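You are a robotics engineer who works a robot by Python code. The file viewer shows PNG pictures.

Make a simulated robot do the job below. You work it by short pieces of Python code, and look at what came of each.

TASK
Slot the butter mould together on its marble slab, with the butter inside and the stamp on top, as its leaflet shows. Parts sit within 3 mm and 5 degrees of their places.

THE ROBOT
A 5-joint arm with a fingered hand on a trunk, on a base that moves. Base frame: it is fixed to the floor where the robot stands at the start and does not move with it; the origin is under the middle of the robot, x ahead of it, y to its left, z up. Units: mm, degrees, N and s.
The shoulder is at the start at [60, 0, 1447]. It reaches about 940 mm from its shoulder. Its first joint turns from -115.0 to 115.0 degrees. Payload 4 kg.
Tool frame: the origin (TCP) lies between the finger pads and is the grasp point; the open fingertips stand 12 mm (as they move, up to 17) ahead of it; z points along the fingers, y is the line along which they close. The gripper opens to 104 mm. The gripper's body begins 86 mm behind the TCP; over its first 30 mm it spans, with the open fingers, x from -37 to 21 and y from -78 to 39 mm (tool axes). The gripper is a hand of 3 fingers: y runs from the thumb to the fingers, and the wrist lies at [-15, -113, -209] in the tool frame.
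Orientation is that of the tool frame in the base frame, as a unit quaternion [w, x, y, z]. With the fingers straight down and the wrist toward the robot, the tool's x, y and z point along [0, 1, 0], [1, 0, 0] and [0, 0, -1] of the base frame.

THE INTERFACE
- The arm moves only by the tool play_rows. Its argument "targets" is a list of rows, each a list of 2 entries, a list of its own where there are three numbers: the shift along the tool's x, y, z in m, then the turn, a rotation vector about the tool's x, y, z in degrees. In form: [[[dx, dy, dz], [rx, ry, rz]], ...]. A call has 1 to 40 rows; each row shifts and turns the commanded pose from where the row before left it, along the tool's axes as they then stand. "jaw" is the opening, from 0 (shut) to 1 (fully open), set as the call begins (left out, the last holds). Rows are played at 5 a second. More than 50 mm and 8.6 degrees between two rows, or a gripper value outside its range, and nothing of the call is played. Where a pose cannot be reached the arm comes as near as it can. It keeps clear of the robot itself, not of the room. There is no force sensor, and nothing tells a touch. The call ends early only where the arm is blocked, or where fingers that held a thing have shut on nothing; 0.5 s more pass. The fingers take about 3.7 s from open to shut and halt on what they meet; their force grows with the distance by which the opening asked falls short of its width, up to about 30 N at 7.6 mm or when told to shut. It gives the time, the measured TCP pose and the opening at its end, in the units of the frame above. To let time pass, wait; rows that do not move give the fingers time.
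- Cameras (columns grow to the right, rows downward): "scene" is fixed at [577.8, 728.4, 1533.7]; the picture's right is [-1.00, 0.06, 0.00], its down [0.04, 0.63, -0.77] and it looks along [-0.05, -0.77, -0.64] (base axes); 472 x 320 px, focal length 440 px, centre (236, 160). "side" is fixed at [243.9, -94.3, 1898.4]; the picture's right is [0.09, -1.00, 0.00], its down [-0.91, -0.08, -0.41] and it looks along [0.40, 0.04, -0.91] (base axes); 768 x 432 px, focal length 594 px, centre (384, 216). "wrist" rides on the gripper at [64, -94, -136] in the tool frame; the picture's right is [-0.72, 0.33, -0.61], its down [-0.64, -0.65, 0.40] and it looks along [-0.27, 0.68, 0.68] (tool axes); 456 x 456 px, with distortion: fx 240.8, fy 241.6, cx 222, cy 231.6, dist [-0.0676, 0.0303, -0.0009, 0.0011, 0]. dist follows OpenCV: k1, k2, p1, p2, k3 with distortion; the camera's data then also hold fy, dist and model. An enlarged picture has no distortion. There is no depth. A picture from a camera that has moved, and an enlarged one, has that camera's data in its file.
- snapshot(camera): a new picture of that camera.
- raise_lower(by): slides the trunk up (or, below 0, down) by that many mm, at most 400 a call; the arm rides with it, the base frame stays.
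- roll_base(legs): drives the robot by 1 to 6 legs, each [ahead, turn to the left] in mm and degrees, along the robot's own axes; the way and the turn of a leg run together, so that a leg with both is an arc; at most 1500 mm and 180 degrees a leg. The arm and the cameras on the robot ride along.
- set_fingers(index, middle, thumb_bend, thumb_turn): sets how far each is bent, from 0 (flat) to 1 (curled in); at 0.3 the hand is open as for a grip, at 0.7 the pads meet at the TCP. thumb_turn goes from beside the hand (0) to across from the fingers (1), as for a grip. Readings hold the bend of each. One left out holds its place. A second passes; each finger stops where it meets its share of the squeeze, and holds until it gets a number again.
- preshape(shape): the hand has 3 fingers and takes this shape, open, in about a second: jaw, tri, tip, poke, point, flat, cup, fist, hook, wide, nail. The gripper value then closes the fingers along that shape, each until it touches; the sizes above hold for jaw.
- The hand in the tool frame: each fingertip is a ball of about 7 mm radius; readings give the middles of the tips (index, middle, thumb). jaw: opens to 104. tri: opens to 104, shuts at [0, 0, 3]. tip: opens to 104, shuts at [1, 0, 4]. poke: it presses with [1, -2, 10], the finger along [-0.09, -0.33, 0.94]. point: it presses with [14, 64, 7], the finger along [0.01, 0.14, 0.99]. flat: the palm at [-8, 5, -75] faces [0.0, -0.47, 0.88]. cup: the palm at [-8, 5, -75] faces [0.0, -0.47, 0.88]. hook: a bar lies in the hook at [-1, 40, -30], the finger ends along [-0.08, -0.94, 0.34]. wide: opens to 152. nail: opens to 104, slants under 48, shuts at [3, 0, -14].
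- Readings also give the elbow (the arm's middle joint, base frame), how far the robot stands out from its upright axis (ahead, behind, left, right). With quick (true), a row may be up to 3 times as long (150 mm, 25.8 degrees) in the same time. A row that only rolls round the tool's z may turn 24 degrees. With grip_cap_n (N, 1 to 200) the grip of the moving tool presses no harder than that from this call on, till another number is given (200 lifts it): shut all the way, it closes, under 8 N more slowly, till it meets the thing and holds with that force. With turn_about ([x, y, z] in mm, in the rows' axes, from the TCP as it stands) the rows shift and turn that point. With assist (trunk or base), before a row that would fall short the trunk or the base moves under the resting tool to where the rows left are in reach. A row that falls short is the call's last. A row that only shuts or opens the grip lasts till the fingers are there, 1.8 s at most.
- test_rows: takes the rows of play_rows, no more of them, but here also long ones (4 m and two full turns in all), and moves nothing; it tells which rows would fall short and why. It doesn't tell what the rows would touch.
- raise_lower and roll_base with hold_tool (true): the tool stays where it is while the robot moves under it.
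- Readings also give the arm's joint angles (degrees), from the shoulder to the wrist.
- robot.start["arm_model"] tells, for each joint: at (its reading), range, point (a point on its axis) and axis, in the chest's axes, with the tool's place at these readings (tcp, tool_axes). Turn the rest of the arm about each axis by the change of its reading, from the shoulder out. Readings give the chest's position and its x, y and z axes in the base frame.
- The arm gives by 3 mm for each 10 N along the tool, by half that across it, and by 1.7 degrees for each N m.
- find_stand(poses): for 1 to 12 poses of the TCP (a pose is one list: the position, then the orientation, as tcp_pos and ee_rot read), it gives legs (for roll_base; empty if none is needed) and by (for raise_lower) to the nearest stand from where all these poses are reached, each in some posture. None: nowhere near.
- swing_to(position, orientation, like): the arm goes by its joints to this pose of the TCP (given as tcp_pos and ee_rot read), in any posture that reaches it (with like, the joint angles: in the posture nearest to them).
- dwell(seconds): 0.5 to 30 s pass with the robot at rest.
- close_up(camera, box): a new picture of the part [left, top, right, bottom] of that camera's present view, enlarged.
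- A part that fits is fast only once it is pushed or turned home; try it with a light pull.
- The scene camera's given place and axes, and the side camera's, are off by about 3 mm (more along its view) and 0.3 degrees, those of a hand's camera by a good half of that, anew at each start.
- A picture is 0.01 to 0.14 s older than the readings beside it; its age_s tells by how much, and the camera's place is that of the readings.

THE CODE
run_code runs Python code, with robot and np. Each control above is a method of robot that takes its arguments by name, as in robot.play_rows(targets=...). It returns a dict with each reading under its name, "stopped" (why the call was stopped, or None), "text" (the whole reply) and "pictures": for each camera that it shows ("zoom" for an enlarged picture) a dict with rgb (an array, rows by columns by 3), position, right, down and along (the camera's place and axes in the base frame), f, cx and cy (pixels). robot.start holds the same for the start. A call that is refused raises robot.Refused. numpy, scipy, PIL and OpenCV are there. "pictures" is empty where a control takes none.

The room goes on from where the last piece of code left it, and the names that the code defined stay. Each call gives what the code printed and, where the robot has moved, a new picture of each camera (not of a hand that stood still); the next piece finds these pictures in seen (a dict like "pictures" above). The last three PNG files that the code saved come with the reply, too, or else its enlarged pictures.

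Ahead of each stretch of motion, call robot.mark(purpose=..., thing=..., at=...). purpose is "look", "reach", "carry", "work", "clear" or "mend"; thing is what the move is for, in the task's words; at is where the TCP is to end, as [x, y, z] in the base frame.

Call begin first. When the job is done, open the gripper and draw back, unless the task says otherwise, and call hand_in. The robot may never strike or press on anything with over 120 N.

Request:
begin()

```text
The code runs in /workdir/runs/start0.
clock: 0.0
tcp_pos: [275.9, 170.4, 1018.3]
ee_rot: [-0.002, 0.465, 0.885, 0.001]
grip_width: 103.3
shape: jaw
bend: [0.3, 0.3, 0.3, 0.97]
fingertips: [[6.4, 58.3, 3.1], [-11.5, 59.6, 4.3], [-0.3, -59.0, 1.8]]
joint angles: [-35.1, 67.1, 0.0, 146.7, 0.0, -70.8, 0.6]
elbow: [328.3, 188.6, 1542.2]
trunk travel left (down, up): [-960.0, 30.0]
robot x, y, heading: [-1.4, -0.8, 0.2]
stands out: [411.0, 286.0, 326.0, 326.0]
chest position: [-1.0, 0.3, 1447.1]
chest axes: [[1.0, 0.0, 0.0], [0.0, 1.0, -0.0002], [0.0, 0.0002, 1.0]]
at 0 s; pictures: scene, wrist, side
```

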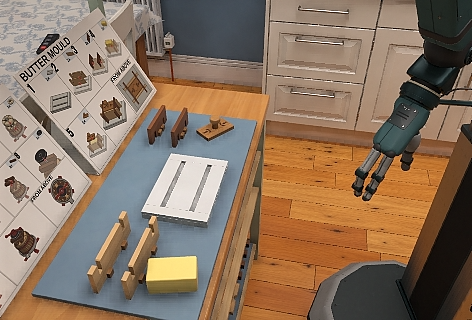

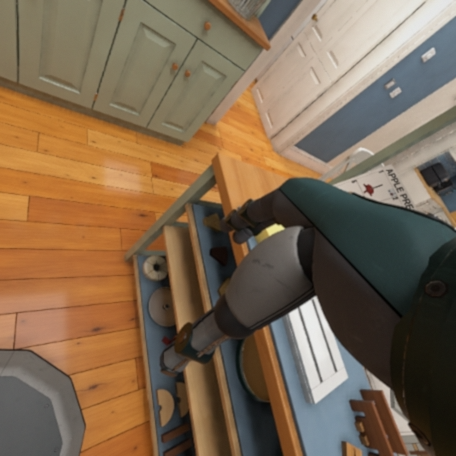

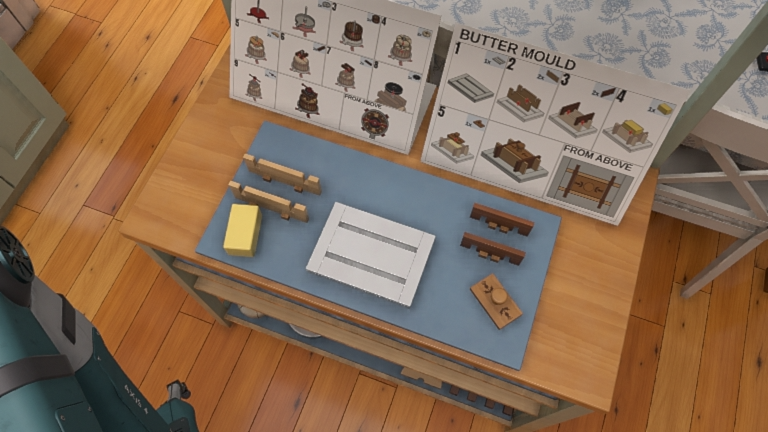

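```python
from PIL import Image
import json
print({k:(v if k!='pictures' else None) for k,v in robot.start.items()})
def cu(cam,box,name):
    r=robot.close_up(camera=cam,box=box)
    p=r['pictures']['zoom']
    Image.fromarray(p['rgb']).save(name)
    print(name,p['rgb'].shape,{k:v for k,v in p.items() if k!='rgb'})
    return p
L=cu('side',[415,20,695,230],'leaf.png')
L1=cu('side',[440,40,570,130],'leaf1.png')
L2=cu('side',[545,65,685,165],'leaf2.png')
```

```text
{'stopped': None, 'text': 'clock: 0.0\ntcp_pos: [275.9, 170.4, 1018.3]\nee_rot: [-0.002, 0.465, 0.885, 0.001]\ngrip_width: 103.3\nshape: jaw\nbend: [0.3, 0.3, 0.3, 0.97]\nfingertips: [[6.4, 58.3, 3.1], [-11.5, 59.6, 4.3], [-0.3, -59.0, 1.8]]\njoint angles: [-35.1, 67.1, 0.0, 146.7, 0.0, -70.8, 0.6]\nelbow: [328.3, 188.6, 1542.2]\ntrunk travel left (down, up): [-960.0, 30.0]\nrobot x, y, heading: [-1.4, -0.8, 0.2]\nstands out: [411.0, 286.0, 326.0, 326.0]\nchest position: [-1.0, 0.3, 1447.1]\nchest axes: [[1.0, 0.0, 0.0], [0.0, 1.0, -0.0002], [0.0, 0.0002, 1.0]]', 'clock': 0.0, 'tcp_pos': [275.9, 170.4, 1018.3], 'ee_rot': [-0.002, 0.465, 0.885, 0.001], 'grip_width': 103.3, 'shape': 'jaw', 'bend': [0.3, 0.3, 0.3, 0.97], 'fingertips': [[6.4, 58.3, 3.1], [-11.5, 59.6, 4.3], [-0.3, -59.0, 1.8]], 'joint angles': [-35.1, 67.1, 0.0, 146.7, 0.0, -70.8, 0.6], 'elbow': [328.3, 188.6, 1542.2], 'trunk travel left (down, up)': [-960.0, 30.0], 'robot x, y, heading': [-1.4, -0.8, 0.2], 'stands out': [411.0, 286.0, 326.0, 326.0], 'chest position': [-1.0, 0.3, 1447.1], 'chest axes': [[1.0, 0.0, 0.0], [0.0, 1.0, -0.0002], [0.0, 0.0002, 1.0]], 'pictures': None, 'arm_model': {'at': [-35.05, 67.11, 0.0, 146.68, 0.0, -70.79, 0.56], 'range': [[-112.0, 112.0], [-18.0, 155.0], [0.0, 0.0], [2.0, 147.0], [0.0, 0.0], [-115.0, 115.0], [-172.0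, 172.0]], 'point': [[60.0, -0.2, -99.9], [60.0, -0.2, 0.1], [136.7, 53.6, 39.7], [327.8, 187.7, 97.7], [301.6, 169.3, -17.4], [191.8, 92.3, -217.9], [226.3, 116.5, -273.8]], 'axis': [[0.0, 0.0002, -1.0], [-0.5743, 0.8186, 0.0001], [0.0, 0.0, 0.0], [-0.5743, 0.8186, 0.0001], [0.0, 0.0, 0.0], [-0.5743, 0.8186, 0.0001], [0.4927, 0.3458, -0.7986]], 'slides': [False, False, False, False, False, False, False], 'tcp': [275.9, 170.2, -427.0], 'tool_axes': [[-0.5679, 0.8231, 0.006], [0.8231, 0.5679, 0.0001], [-0.0033, 0.005, -1.0]]}}
leaf.png (432, 768, 3) {'position': array([ 243.9,  -94.3, 1898.4]), 'right': array([ 0.0874, -0.9962,  0.    ]), 'down': array([-0.9105, -0.0799, -0.4056]), 'along': array([ 0.404 ,  0.0355, -0.914 ]), 'f': 1220.8, 'cx': 32.2, 'cy': 403.2, 'age_s': 0.047}
leaf1.png (432, 768, 3) {'position': array([ 243.9,  -94.3, 1898.4]), 'right': array([ 0.0874, -0.9962,  0.    ]), 'down': array([-0.9105, -0.0799, -0.4056]), 'along': array([ 0.404 ,  0.0355, -0.914 ]), 'f': 2848.6, 'cx': -196.8, 'cy': 844.8, 'age_s': 0.047}
leaf2.png (432, 768, 3) {'position': array([ 243.9,  -94.3, 1898.4]), 'right': array([ 0.0874, -0.9962,  0.    ]), 'down': array([-0.9105, -0.0799, -0.4056]), 'along': array([ 0.404 ,  0.0355, -0.914 ]), 'f': 2563.7, 'cx': -613.9, 'cy': 652.3, 'age_s': 0.047}
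at 0 s; pictures: leaf.png, leaf1.png, leaf2.png
```

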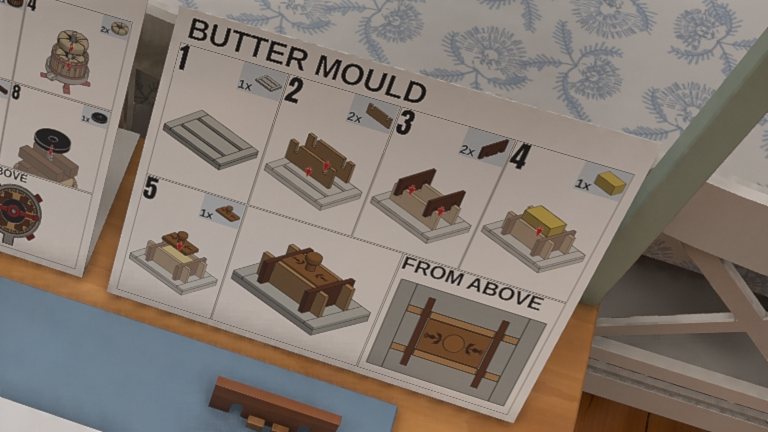

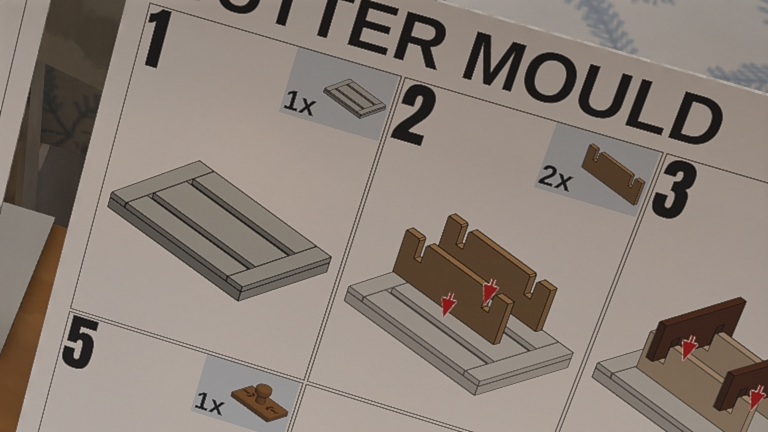

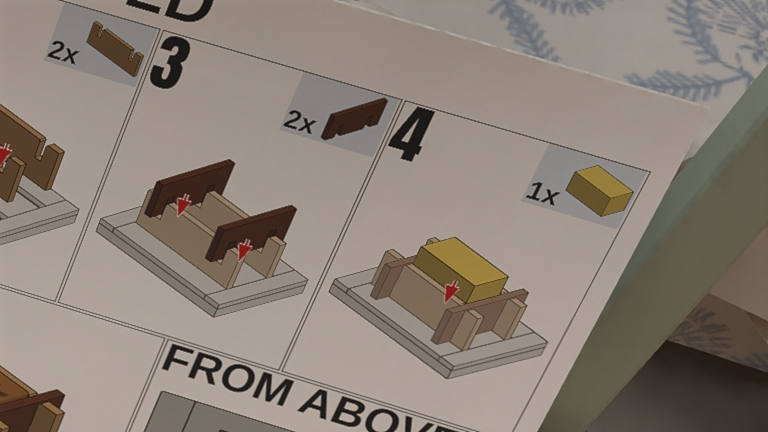

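```python
L1=cu('side',[420,105,520,175],'leaf1.png')
L2=cu('side',[470,120,570,195],'leaf2.png')
L3=cu('side',[535,140,645,225],'leaf3.png')
```

```text
leaf1.png (432, 768, 3) {'position': array([ 243.9,  -94.3, 1898.4]), 'right': array([ 0.0874, -0.9962,  0.    ]), 'down': array([-0.9105, -0.0799, -0.4056]), 'along': array([ 0.404 ,  0.0355, -0.914 ]), 'f': 3662.5, 'cx': -146.7, 'cy': 685.0, 'age_s': 0.047}
leaf2.png (432, 768, 3) {'position': array([ 243.9,  -94.3, 1898.4]), 'right': array([ 0.0874, -0.9962,  0.    ]), 'down': array([-0.9105, -0.0799, -0.4056]), 'along': array([ 0.404 ,  0.0355, -0.914 ]), 'f': 3418.3, 'cx': -399.4, 'cy': 553.0, 'age_s': 0.047}
leaf3.png (432, 768, 3) {'position': array([ 243.9,  -94.3, 1898.4]), 'right': array([ 0.0874, -0.9962,  0.    ]), 'down': array([-0.9105, -0.0799, -0.4056]), 'along': array([ 0.404 ,  0.0355, -0.914 ]), 'f': 3016.1, 'cx': -663.0, 'cy': 386.3, 'age_s': 0.047}
at 0 s; pictures: leaf1.png, leaf2.png, leaf3.png
```

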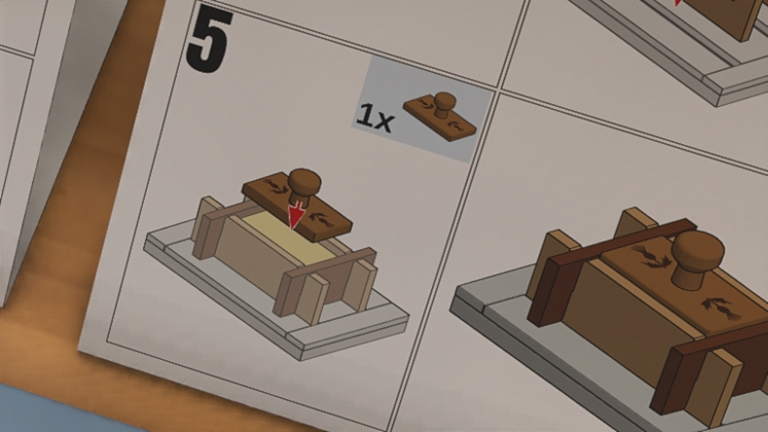

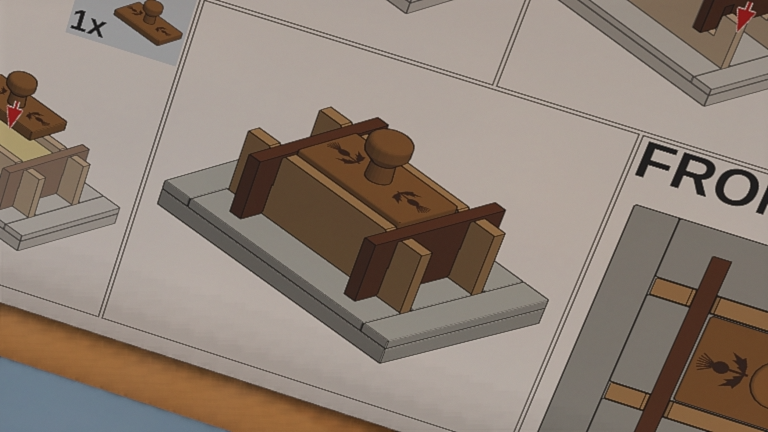

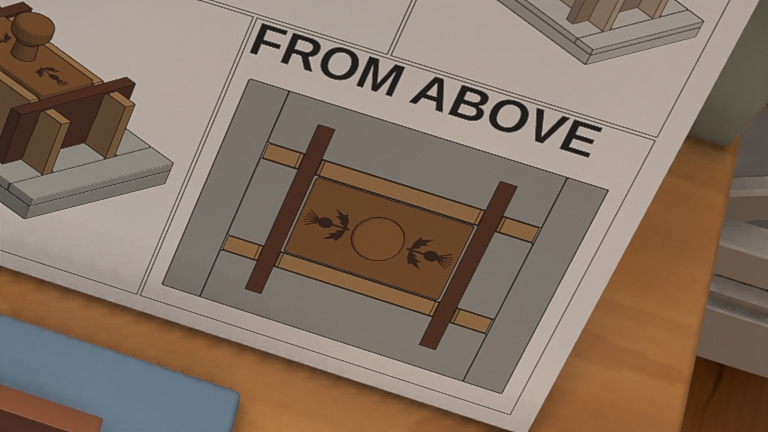

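```python
S1=cu('side',[210,145,350,225],'s1.png')
S2=cu('side',[290,195,450,312],'s2.png')
S3=cu('side',[435,195,565,270],'s3.png')
```

```text
s1.png (432, 768, 3) {'position': array([ 243.9,  -94.3, 1898.4]), 'right': array([ 0.0874, -0.9962,  0.    ]), 'down': array([-0.9105, -0.0799, -0.4056]), 'along': array([ 0.404 ,  0.0355, -0.914 ]), 'f': 3204.7, 'cx': 945.6, 'cy': 383.4, 'age_s': 0.047}
s2.png (432, 768, 3) {'position': array([ 243.9,  -94.3, 1898.4]), 'right': array([ 0.0874, -0.9962,  0.    ]), 'down': array([-0.9105, -0.0799, -0.4056]), 'along': array([ 0.404 ,  0.0355, -0.914 ]), 'f': 2191.2, 'cx': 435.7, 'cy': 77.5, 'age_s': 0.047}
s3.png (432, 768, 3) {'position': array([ 243.9,  -94.3, 1898.4]), 'right': array([ 0.0874, -0.9962,  0.    ]), 'down': array([-0.9105, -0.0799, -0.4056]), 'along': array([ 0.404 ,  0.0355, -0.914 ]), 'f': 3418.3, 'cx': -284.2, 'cy': 121.0, 'age_s': 0.047}
at 0 s; pictures: s1.png, s2.png, s3.png
```

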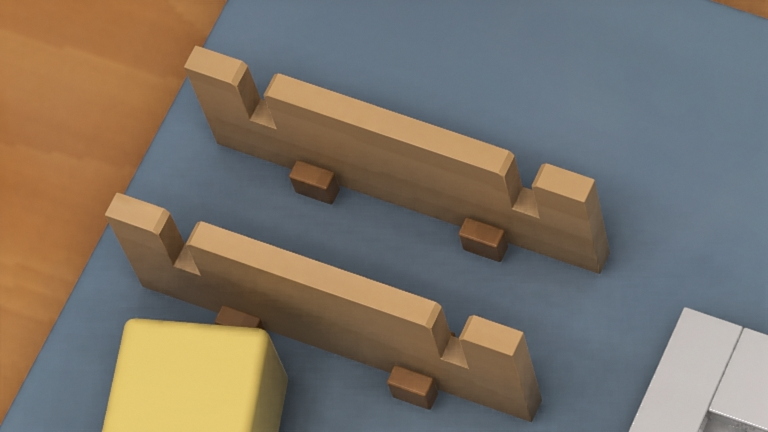

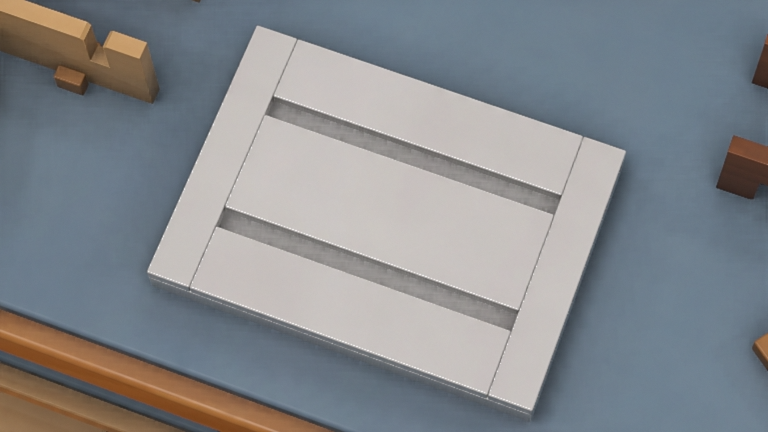

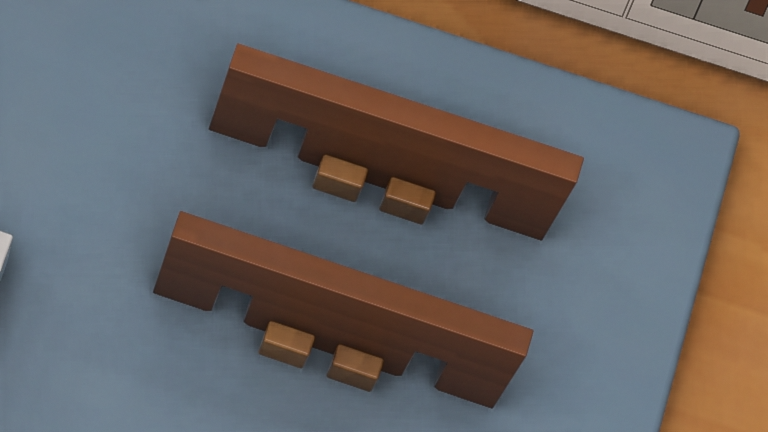

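```python
C1=cu('scene',[75,205,215,305],'c1.png')
C2=cu('scene',[125,145,245,232],'c2.png')
C3=cu('scene',[138,95,242,160],'c3.png')
```

```text
c1.png (320, 472, 3) {'position': array([ 577.8,  728.4, 1533.7]), 'right': array([-0.998 ,  0.0633,  0.    ]), 'down': array([ 0.0402,  0.6342, -0.7721]), 'along': array([-0.0489, -0.7706, -0.6355]), 'f': 1406.7, 'cx': 527.2, 'cy': -144.0, 'age_s': 0.025}
c2.png (320, 472, 3) {'position': array([ 577.8,  728.4, 1533.7]), 'right': array([-0.998 ,  0.0633,  0.    ]), 'down': array([ 0.0402,  0.6342, -0.7721]), 'along': array([-0.0489, -0.7706, -0.6355]), 'f': 1616.9, 'cx': 423.6, 'cy': 55.2, 'age_s': 0.025}
c3.png (320, 472, 3) {'position': array([ 577.8,  728.4, 1533.7]), 'right': array([-0.998 ,  0.0633,  0.    ]), 'down': array([ 0.0402,  0.6342, -0.7721]), 'along': array([-0.0489, -0.7706, -0.6355]), 'f': 1995.1, 'cx': 444.8, 'cy': 307.5, 'age_s': 0.025}
at 0 s; pictures: c1.png, c2.png, c3.png
```

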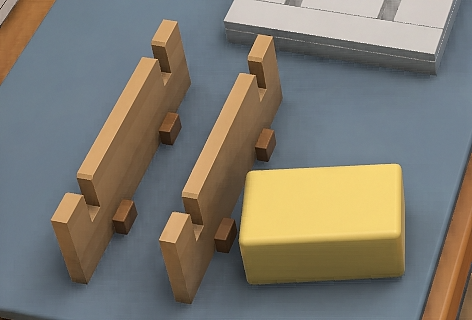

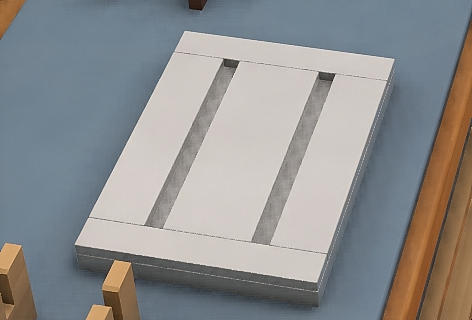

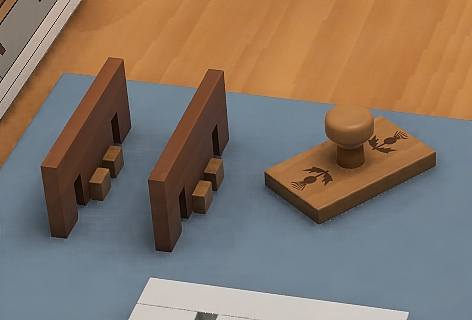

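```python
import cv2
from scipy.spatial.transform import Rotation as Rot
from scipy.optimize import least_squares
np.set_printoptions(precision=2,suppress=True,linewidth=150)
SZ={'side':(768,432),'scene':(472,320),'wrist':(456,456)}
P0={k:robot.start['pictures'][k] for k in SZ}
for k in P0: print(k,{a:b for a,b in P0[k].items() if a!='rgb'})
for box in ([200,140,328,212],[328,140,456,212]):
    p=robot.close_up(camera='side',box=box)['pictures']['zoom']; print(p['f'],p['cx'],p['cy'])
for box in ([100,140,178.6667,193.3333],[100,140,159,180]):
    try:
        p=robot.close_up(camera='scene',box=box)['pictures']['zoom']; print(p['f'],p['cx'],p['cy'])
    except Exception as e: print(e)
```

```text
side {'position': array([ 243.9,  -94.3, 1898.4]), 'right': array([ 0.09, -1.  ,  0.  ]), 'down': array([-0.91, -0.08, -0.41]), 'along': array([ 0.4 ,  0.04, -0.91]), 'f': 593.5, 'cx': 384.0, 'cy': 216.0, 'age_s': 0.047}
scene {'position': array([ 577.8,  728.4, 1533.7]), 'right': array([-1.  ,  0.06,  0.  ]), 'down': array([ 0.04,  0.63, -0.77]), 'along': array([-0.05, -0.77, -0.64]), 'f': 439.6, 'cx': 236.0, 'cy': 160.0, 'age_s': 0.025}
wrist {'position': array([ 161.4,  168.9, 1154.7]), 'right': array([ 0.68, -0.41,  0.61]), 'down': array([-0.18, -0.9 , -0.41]), 'along': array([ 0.71,  0.17, -0.68]), 'f': 240.8, 'cx': 222.0, 'cy': 231.6, 'fy': 241.6, 'dist': array([-0.07,  0.03, -0.  ,  0.  ,  0.  ]), 'model': 'radial', 'age_s': 0.036}
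3560.7 1104.0 456.0
3560.7 336.0 456.0
2636.5 815.7 120.1
3516.8 1088.0 160.0
at 0 s; pictures: 015_zoom.png, 016_zoom.png, 017_zoom.png
```

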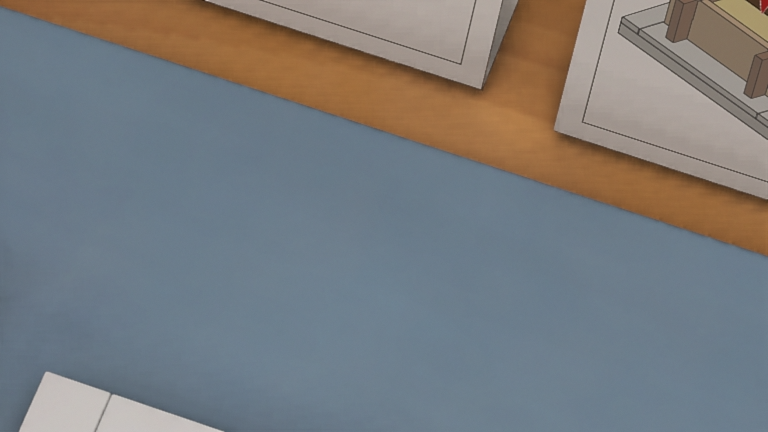

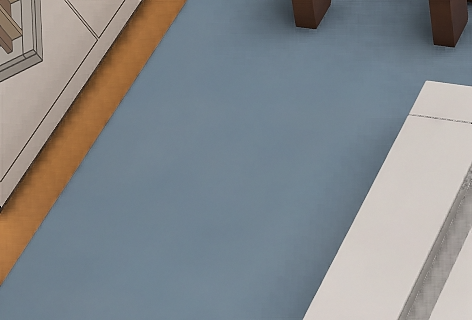

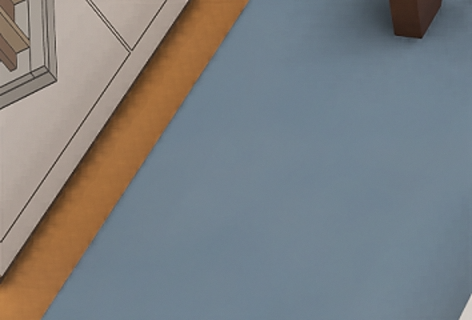

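```python
def mosaic(cam,box,Z=6):
    W,H=SZ[cam]
    l,t,r,b=box
    out=np.zeros((int((b-t)*Z),int((r-l)*Z),3),np.uint8)
    w,h=W/Z,H/Z
    sx,sy=int(w)-2,int(h)-2
    info=None
    y=t
    while y<b:
        x=l
        yy=min(y-1,int(H-h)); yy=max(yy,0)
        while x<r:
            xx=max(0,min(x-1,int(W-w)))
            p=robot.close_up(camera=cam,box=[xx,yy,xx+w,yy+h])['pictures']['zoom']
            if info is None:
                info={k:v for k,v in p.items() if k!='rgb'}
                info['cx']=p['cx']+(xx-l)*Z; info['cy']=p['cy']+(yy-t)*Z
            a=p['rgb'][(y-yy)*Z:,(x-xx)*Z:]
            oy,ox=(y-t)*Z,(x-l)*Z
            hh=min(a.shape[0],out.shape[0]-oy); ww=min(a.shape[1],out.shape[1]-ox)
            out[oy:oy+hh,ox:ox+ww]=a[:hh,:ww]
            x+=sx
        y+=sy
    info['rgb']=out; info['cam']=cam
    return info
def camR(p):
    R=np.array([p['right'],p['down'],p['along']],float).T
    U,_,Vt=np.linalg.svd(R); return U@Vt
def proj(p,X):
    X=np.atleast_2d(np.array(X,float)); c=(X-p['position'])@camR(p)
    return np.stack([p['cx']+p['f']*c[:,0]/c[:,2],p['cy']+p.get('fy',p['f'])*c[:,1]/c[:,2]],1)
def ray(p,uv):
    d=camR(p)@np.array([(uv[0]-p['cx'])/p['f'],(uv[1]-p['cy'])/p.get('fy',p['f']),1.]); return np.array(p['position'],float),d/np.linalg.norm(d)
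def onz(p,uv,z):
    o,d=ray(p,uv); return o+d*(z-o[2])/d[2]
def tri(*obs):
    A=np.zeros((3,3));b=np.zeros(3);rs=[ray(p,uv) for p,uv in obs]
    for o,d in rs:
        M=np.eye(3)-np.outer(d,d);A+=M;b+=M@o
    X=np.linalg.solve(A,b)
    return X,[float(np.linalg.norm(np.cross(X-o,d))) for o,d in rs]
def crop(p,box,name,s=1,grid=50,lines=None,pts=None):
    l,t,r,b=[int(v) for v in box]
    l=max(l,0);t=max(t,0)
    a=p['rgb'][t:b,l:r]
    a=cv2.resize(a,None,fx=s,fy=s,interpolation=cv2.INTER_CUBIC if s>=1 else cv2.INTER_AREA).copy()
    if grid:
        for x in range((l//grid+1)*grid,r,grid):
            cv2.line(a,(int((x-l)*s),0),(int((x-l)*s),8),(255,255,0),1); cv2.putText(a,str(x),(int((x-l)*s)-12,20),0,0.35,(255,255,0),1)
        for y in range((t//grid+1)*grid,b,grid):
            cv2.line(a,(0,int((y-t)*s)),(8,int((y-t)*s)),(255,255,0),1); cv2.putText(a,str(y),(10,int((y-t)*s)+4),0,0.35,(255,255,0),1)
    f=lambda uv:(int(round(((uv[0]-l)*s-.5)*16)),int(round(((uv[1]-t)*s-.5)*16)))
    if lines is not None:
        for ln in lines:
            uv=proj(p,[ln[0],ln[1]])
            cv2.line(a,f(uv[0]),f(uv[1]),(0,255,0),1,cv2.LINE_AA,4)
    if pts is not None:
        for uv in proj(p,pts): cv2.circle(a,f(uv),3*16,(255,0,0),1,cv2.LINE_AA,4)
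    Image.fromarray(a).save(name)
MS=mosaic('side',[190,115,570,375])
MC=mosaic('scene',[25,95,265,320])
print({k:v for k,v in MS.items() if k!='rgb'},{k:v for k,v in MC.items() if k!='rgb'})
crop(MS,[0,0,2280,1560],'a.png',0.6,100)
crop(MC,[0,0,1440,1350],'b.png',0.85,100)
```

```text
{'position': array([ 243.9,  -94.3, 1898.4]), 'right': array([ 0.09, -1.  ,  0.  ]), 'down': array([-0.91, -0.08, -0.41]), 'along': array([ 0.4 ,  0.04, -0.91]), 'f': 3560.7, 'cx': 1164.0, 'cy': 606.0, 'age_s': 0.047, 'cam': 'side'} {'position': array([ 577.8,  728.4, 1533.7]), 'right': array([-1.  ,  0.06,  0.  ]), 'down': array([ 0.04,  0.63, -0.77]), 'along': array([-0.05, -0.77, -0.64]), 'f': 2636.5, 'cx': 1265.5, 'cy': 390.0, 'age_s': 0.025, 'cam': 'scene'}
at 0 s; pictures: a.png, b.png
```

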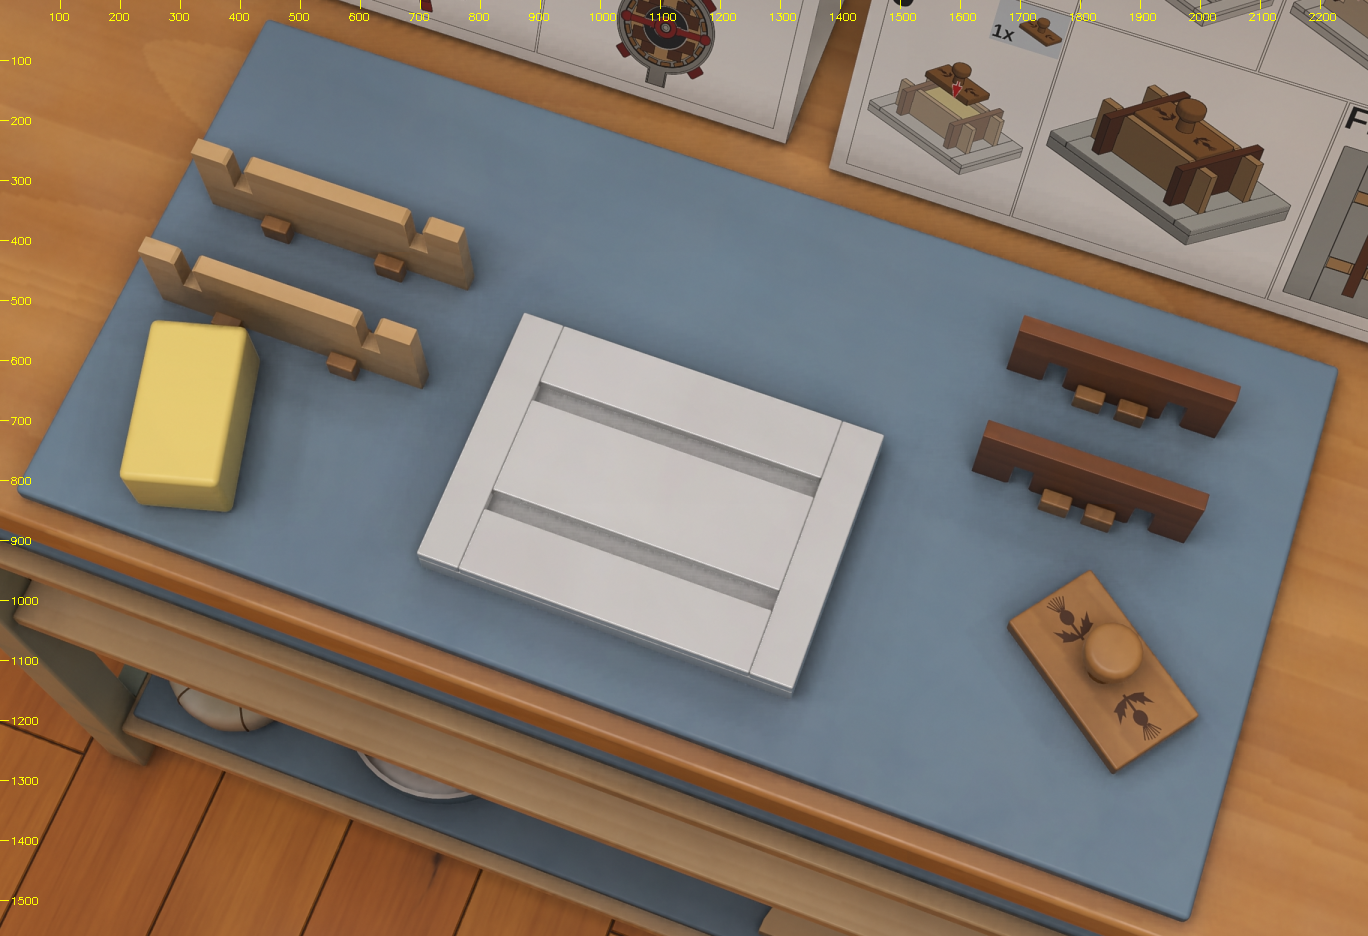

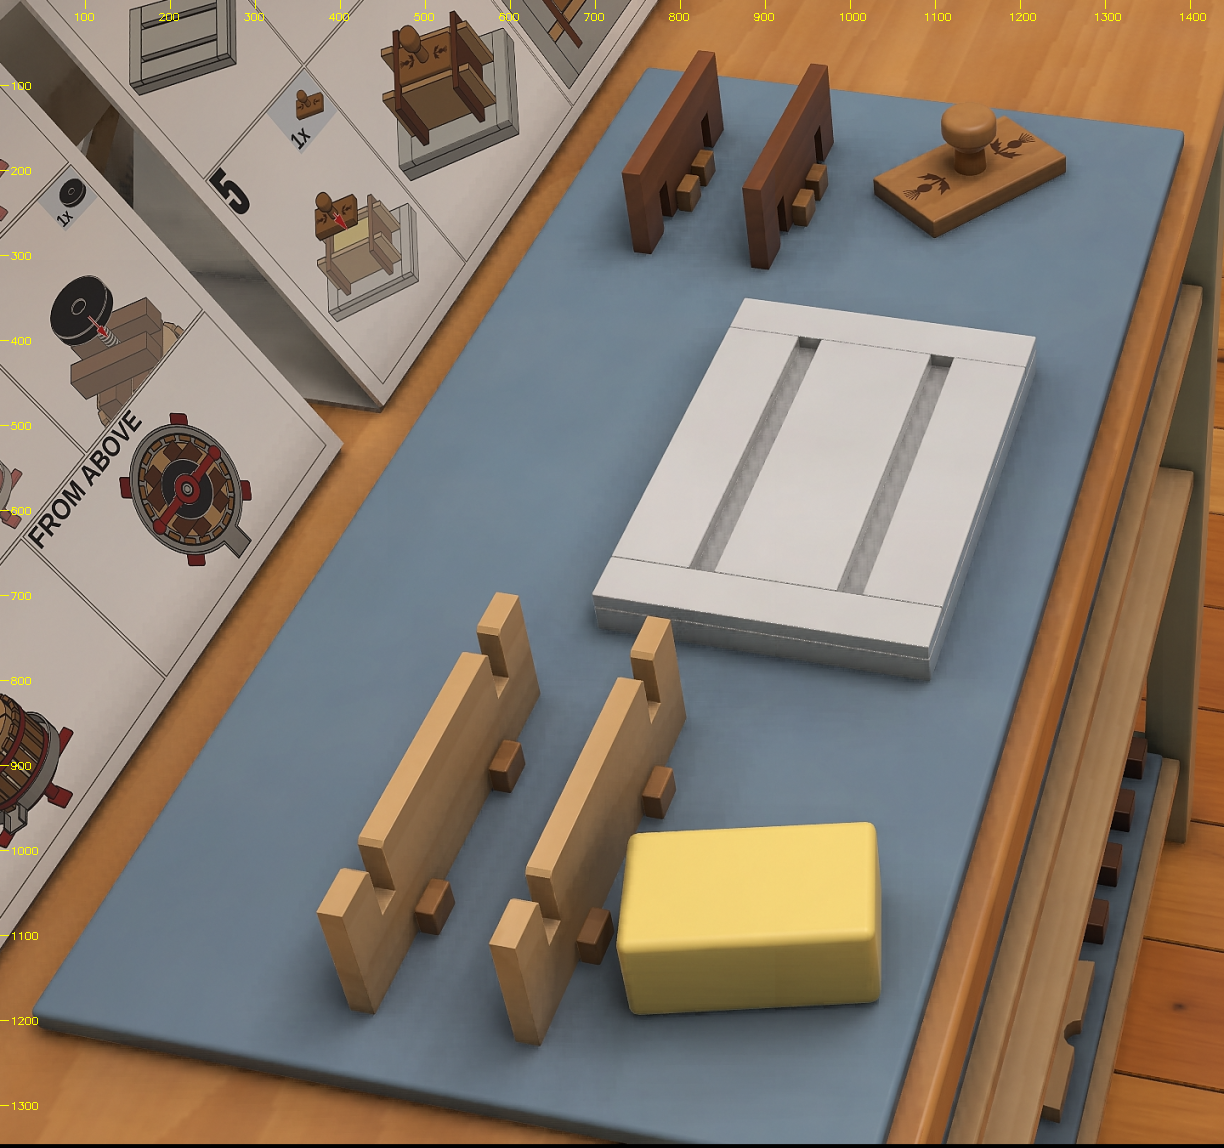

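```python
S=lambda x,y:(MS,(x/0.6,y/0.6)); C=lambda x,y:(MC,(x/0.85,y/0.85))
prs={
'slab far-left':(S(525,313),C(593,594)),
'slab far-right':(S(884,436),C(745,298)),
'slab near-right':(S(793,689),C(1036,337)),
'slab near-left':(S(417,553),C(929,647)),
'mat far-left':(S(267,19),C(33,1015)),
'mat far-right':(S(1338,368),C(646,67)),
'mat near-right':(S(1188,920),C(1185,131)),
'LA top far-left':(S(198,139),C(317,912)),
'LA top near-left':(S(191,152),C(343,917)),
'LA top far-right':(S(464,227),C(497,593)),
'LA top near-right':(S(458,242),C(518,596)),
'LA bot near-right':(S(468,290),C(540,694)),
'LB top far-left':(S(146,236),C(489,943)),
'LB top near-left':(S(138,250),C(516,948)),
'LB top far-right':(S(417,329),C(649,617)),
'LB top near-right':(S(410,344),C(671,620)),
'LB bot near-right':(S(423,388),C(686,718)),
'EA top far-left':(S(1024,316),C(622,173)),
'EA top near-left':(S(1020,329),C(641,175)),
'EA top far-right':(S(1241,386),C(698,51)),
'EA top near-right':(S(1236,401),C(715,52)),
'EA bot near-left':(S(1007,369),C(651,253)),
'EB top far-left':(S(989,420),C(743,188)),
'EB top near-left':(S(984,435),C(762,190)),
'EB top far-right':(S(1209,494),C(811,64)),
'EB top near-right':(S(1205,510),C(828,66)),
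'EB bot near-left':(S(972,470),C(769,269)),
'stamp a':(S(1090,570),C(874,178)),
'stamp b':(S(1009,621),C(934,223)),
'stamp c':(S(1116,770),C(1066,157)),
'knob':(S(1114,649),C(969,119)),
}
for k,o in prs.items():
    X,e=tri(*o); print(k,X,np.round(e,1))
```

```text
slab far-left [739.93  44.61 832.89] [2.8 2.8]
slab far-right [ 684.69 -156.74  832.42] [3.1 3.1]
slab near-right [ 540.94 -117.77  832.06] [2.8 2.8]
slab near-left [596.22  84.18 832.87] [2.5 2.5]
mat far-left [930.43 225.7  810.3 ] [2.4 2.4]
mat far-right [ 757.21 -407.97  810.4 ] [3.6 3.6]
mat near-right [ 446.1  -323.2   809.92] [2.7 2.7]
LA top far-left [812.03 232.31 871.5 ] [2.9 2.9]
LA top near-left [803.06 234.68 871.38] [2.4 2.4]
LA top far-right [770.25  78.83 871.11] [2.5 2.5]
LA top near-right [761.35  80.88 870.78] [2.7 2.7]
LA bot near-right [761.28  81.24 811.66] [2.8 2.8]
LB top far-left [749.81 249.19 871.61] [2.7 2.7]
LB top near-left [740.51 251.8  871.79] [2.3 2.3]
LB top far-right [707.64  95.63 870.71] [2.3 2.3]
LB top near-right [698.6   98.04 870.89] [2.4 2.4]
LB bot near-right [698.97  98.13 811.51] [2.5 2.5]
EA top far-left [ 748.31 -226.09  862.53] [3.2 3.2]
EA top near-left [ 739.24 -223.93  862.88] [2.2 2.2]
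EA top far-right [ 717.29 -341.46  862.25] [3. 3.]
EA top near-right [ 707.78 -338.44  863.23] [2.8 2.8]
EA bot near-left [ 739.33 -223.95  811.94] [3.2 3.2]
EB top far-left [ 685.86 -209.33  862.52] [2.8 2.8]
EB top near-left [ 676.5  -206.87  862.84] [2.3 2.3]
EB top far-right [ 654.42 -324.    862.52] [2.8 2.8]
EB top near-right [ 645.26 -321.85  862.34] [2.6 2.6]
EB bot near-left [ 676.96 -206.67  811.88] [2.7 2.7]
stamp a [ 621.65 -269.79  822.8 ] [2.9 2.9]
stamp b [ 589.88 -228.01  822.03] [2.7 2.7]
stamp c [ 516.11 -284.64  821.77] [2.9 2.9]
knob [ 569.27 -277.21  854.34] [2.5 2.5]
at 0 s; pictures: none, as the robot has not moved
```

```python
crop(MS,[680,500,1500,1180],'a.png',1.5,50)
crop(MC,[350,680,1070,1250],'b.png',1.7,50)
crop(MC,[700,40,1280,460],'c.png',2.1,50)
for nm,uv in dict(tnl=(121,232),tnr=(609,410),tfr=(659,168)).items():
    print(nm,onz(P0['side'],uv,805))
print('green cab',onz(P0['side'],(68,120),100),onz(P0['side'],(0,222),100))
print('white cab',onz(P0['scene'],(266,136),0),onz(P0['scene'],(450,158),0))
print('base',onz(P0['scene'],(310,310),250),onz(P0['scene'],(350,265),250))
for uv in [(0,85),(185,147),(272,145),(330,182)]: print('wr',onz(P0['wrist'],uv,0))
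```

```text
tnl [646.71 466.91 805.  ]
tnr [ 389.69 -479.05  805.  ]
tfr [ 886.84 -614.96  805.  ]
green cab [1313.88 1132.56  100.  ] [ 906.51 1236.08  100.  ]
white cab [  269.71 -1341.79     0.  ] [ -720.35 -1073.91     0.  ]
base [287.68 -47.74 250.  ] [ 111.09 -215.19  250.  ]
wr [ 386.9 1436.4    0. ]
wr [1388.31 1168.84    0.  ]
wr [2760.08 1318.24    0.  ]
wr [3925.8  774.7    0. ]
at 0 s; pictures: a.png, b.png, c.png
```

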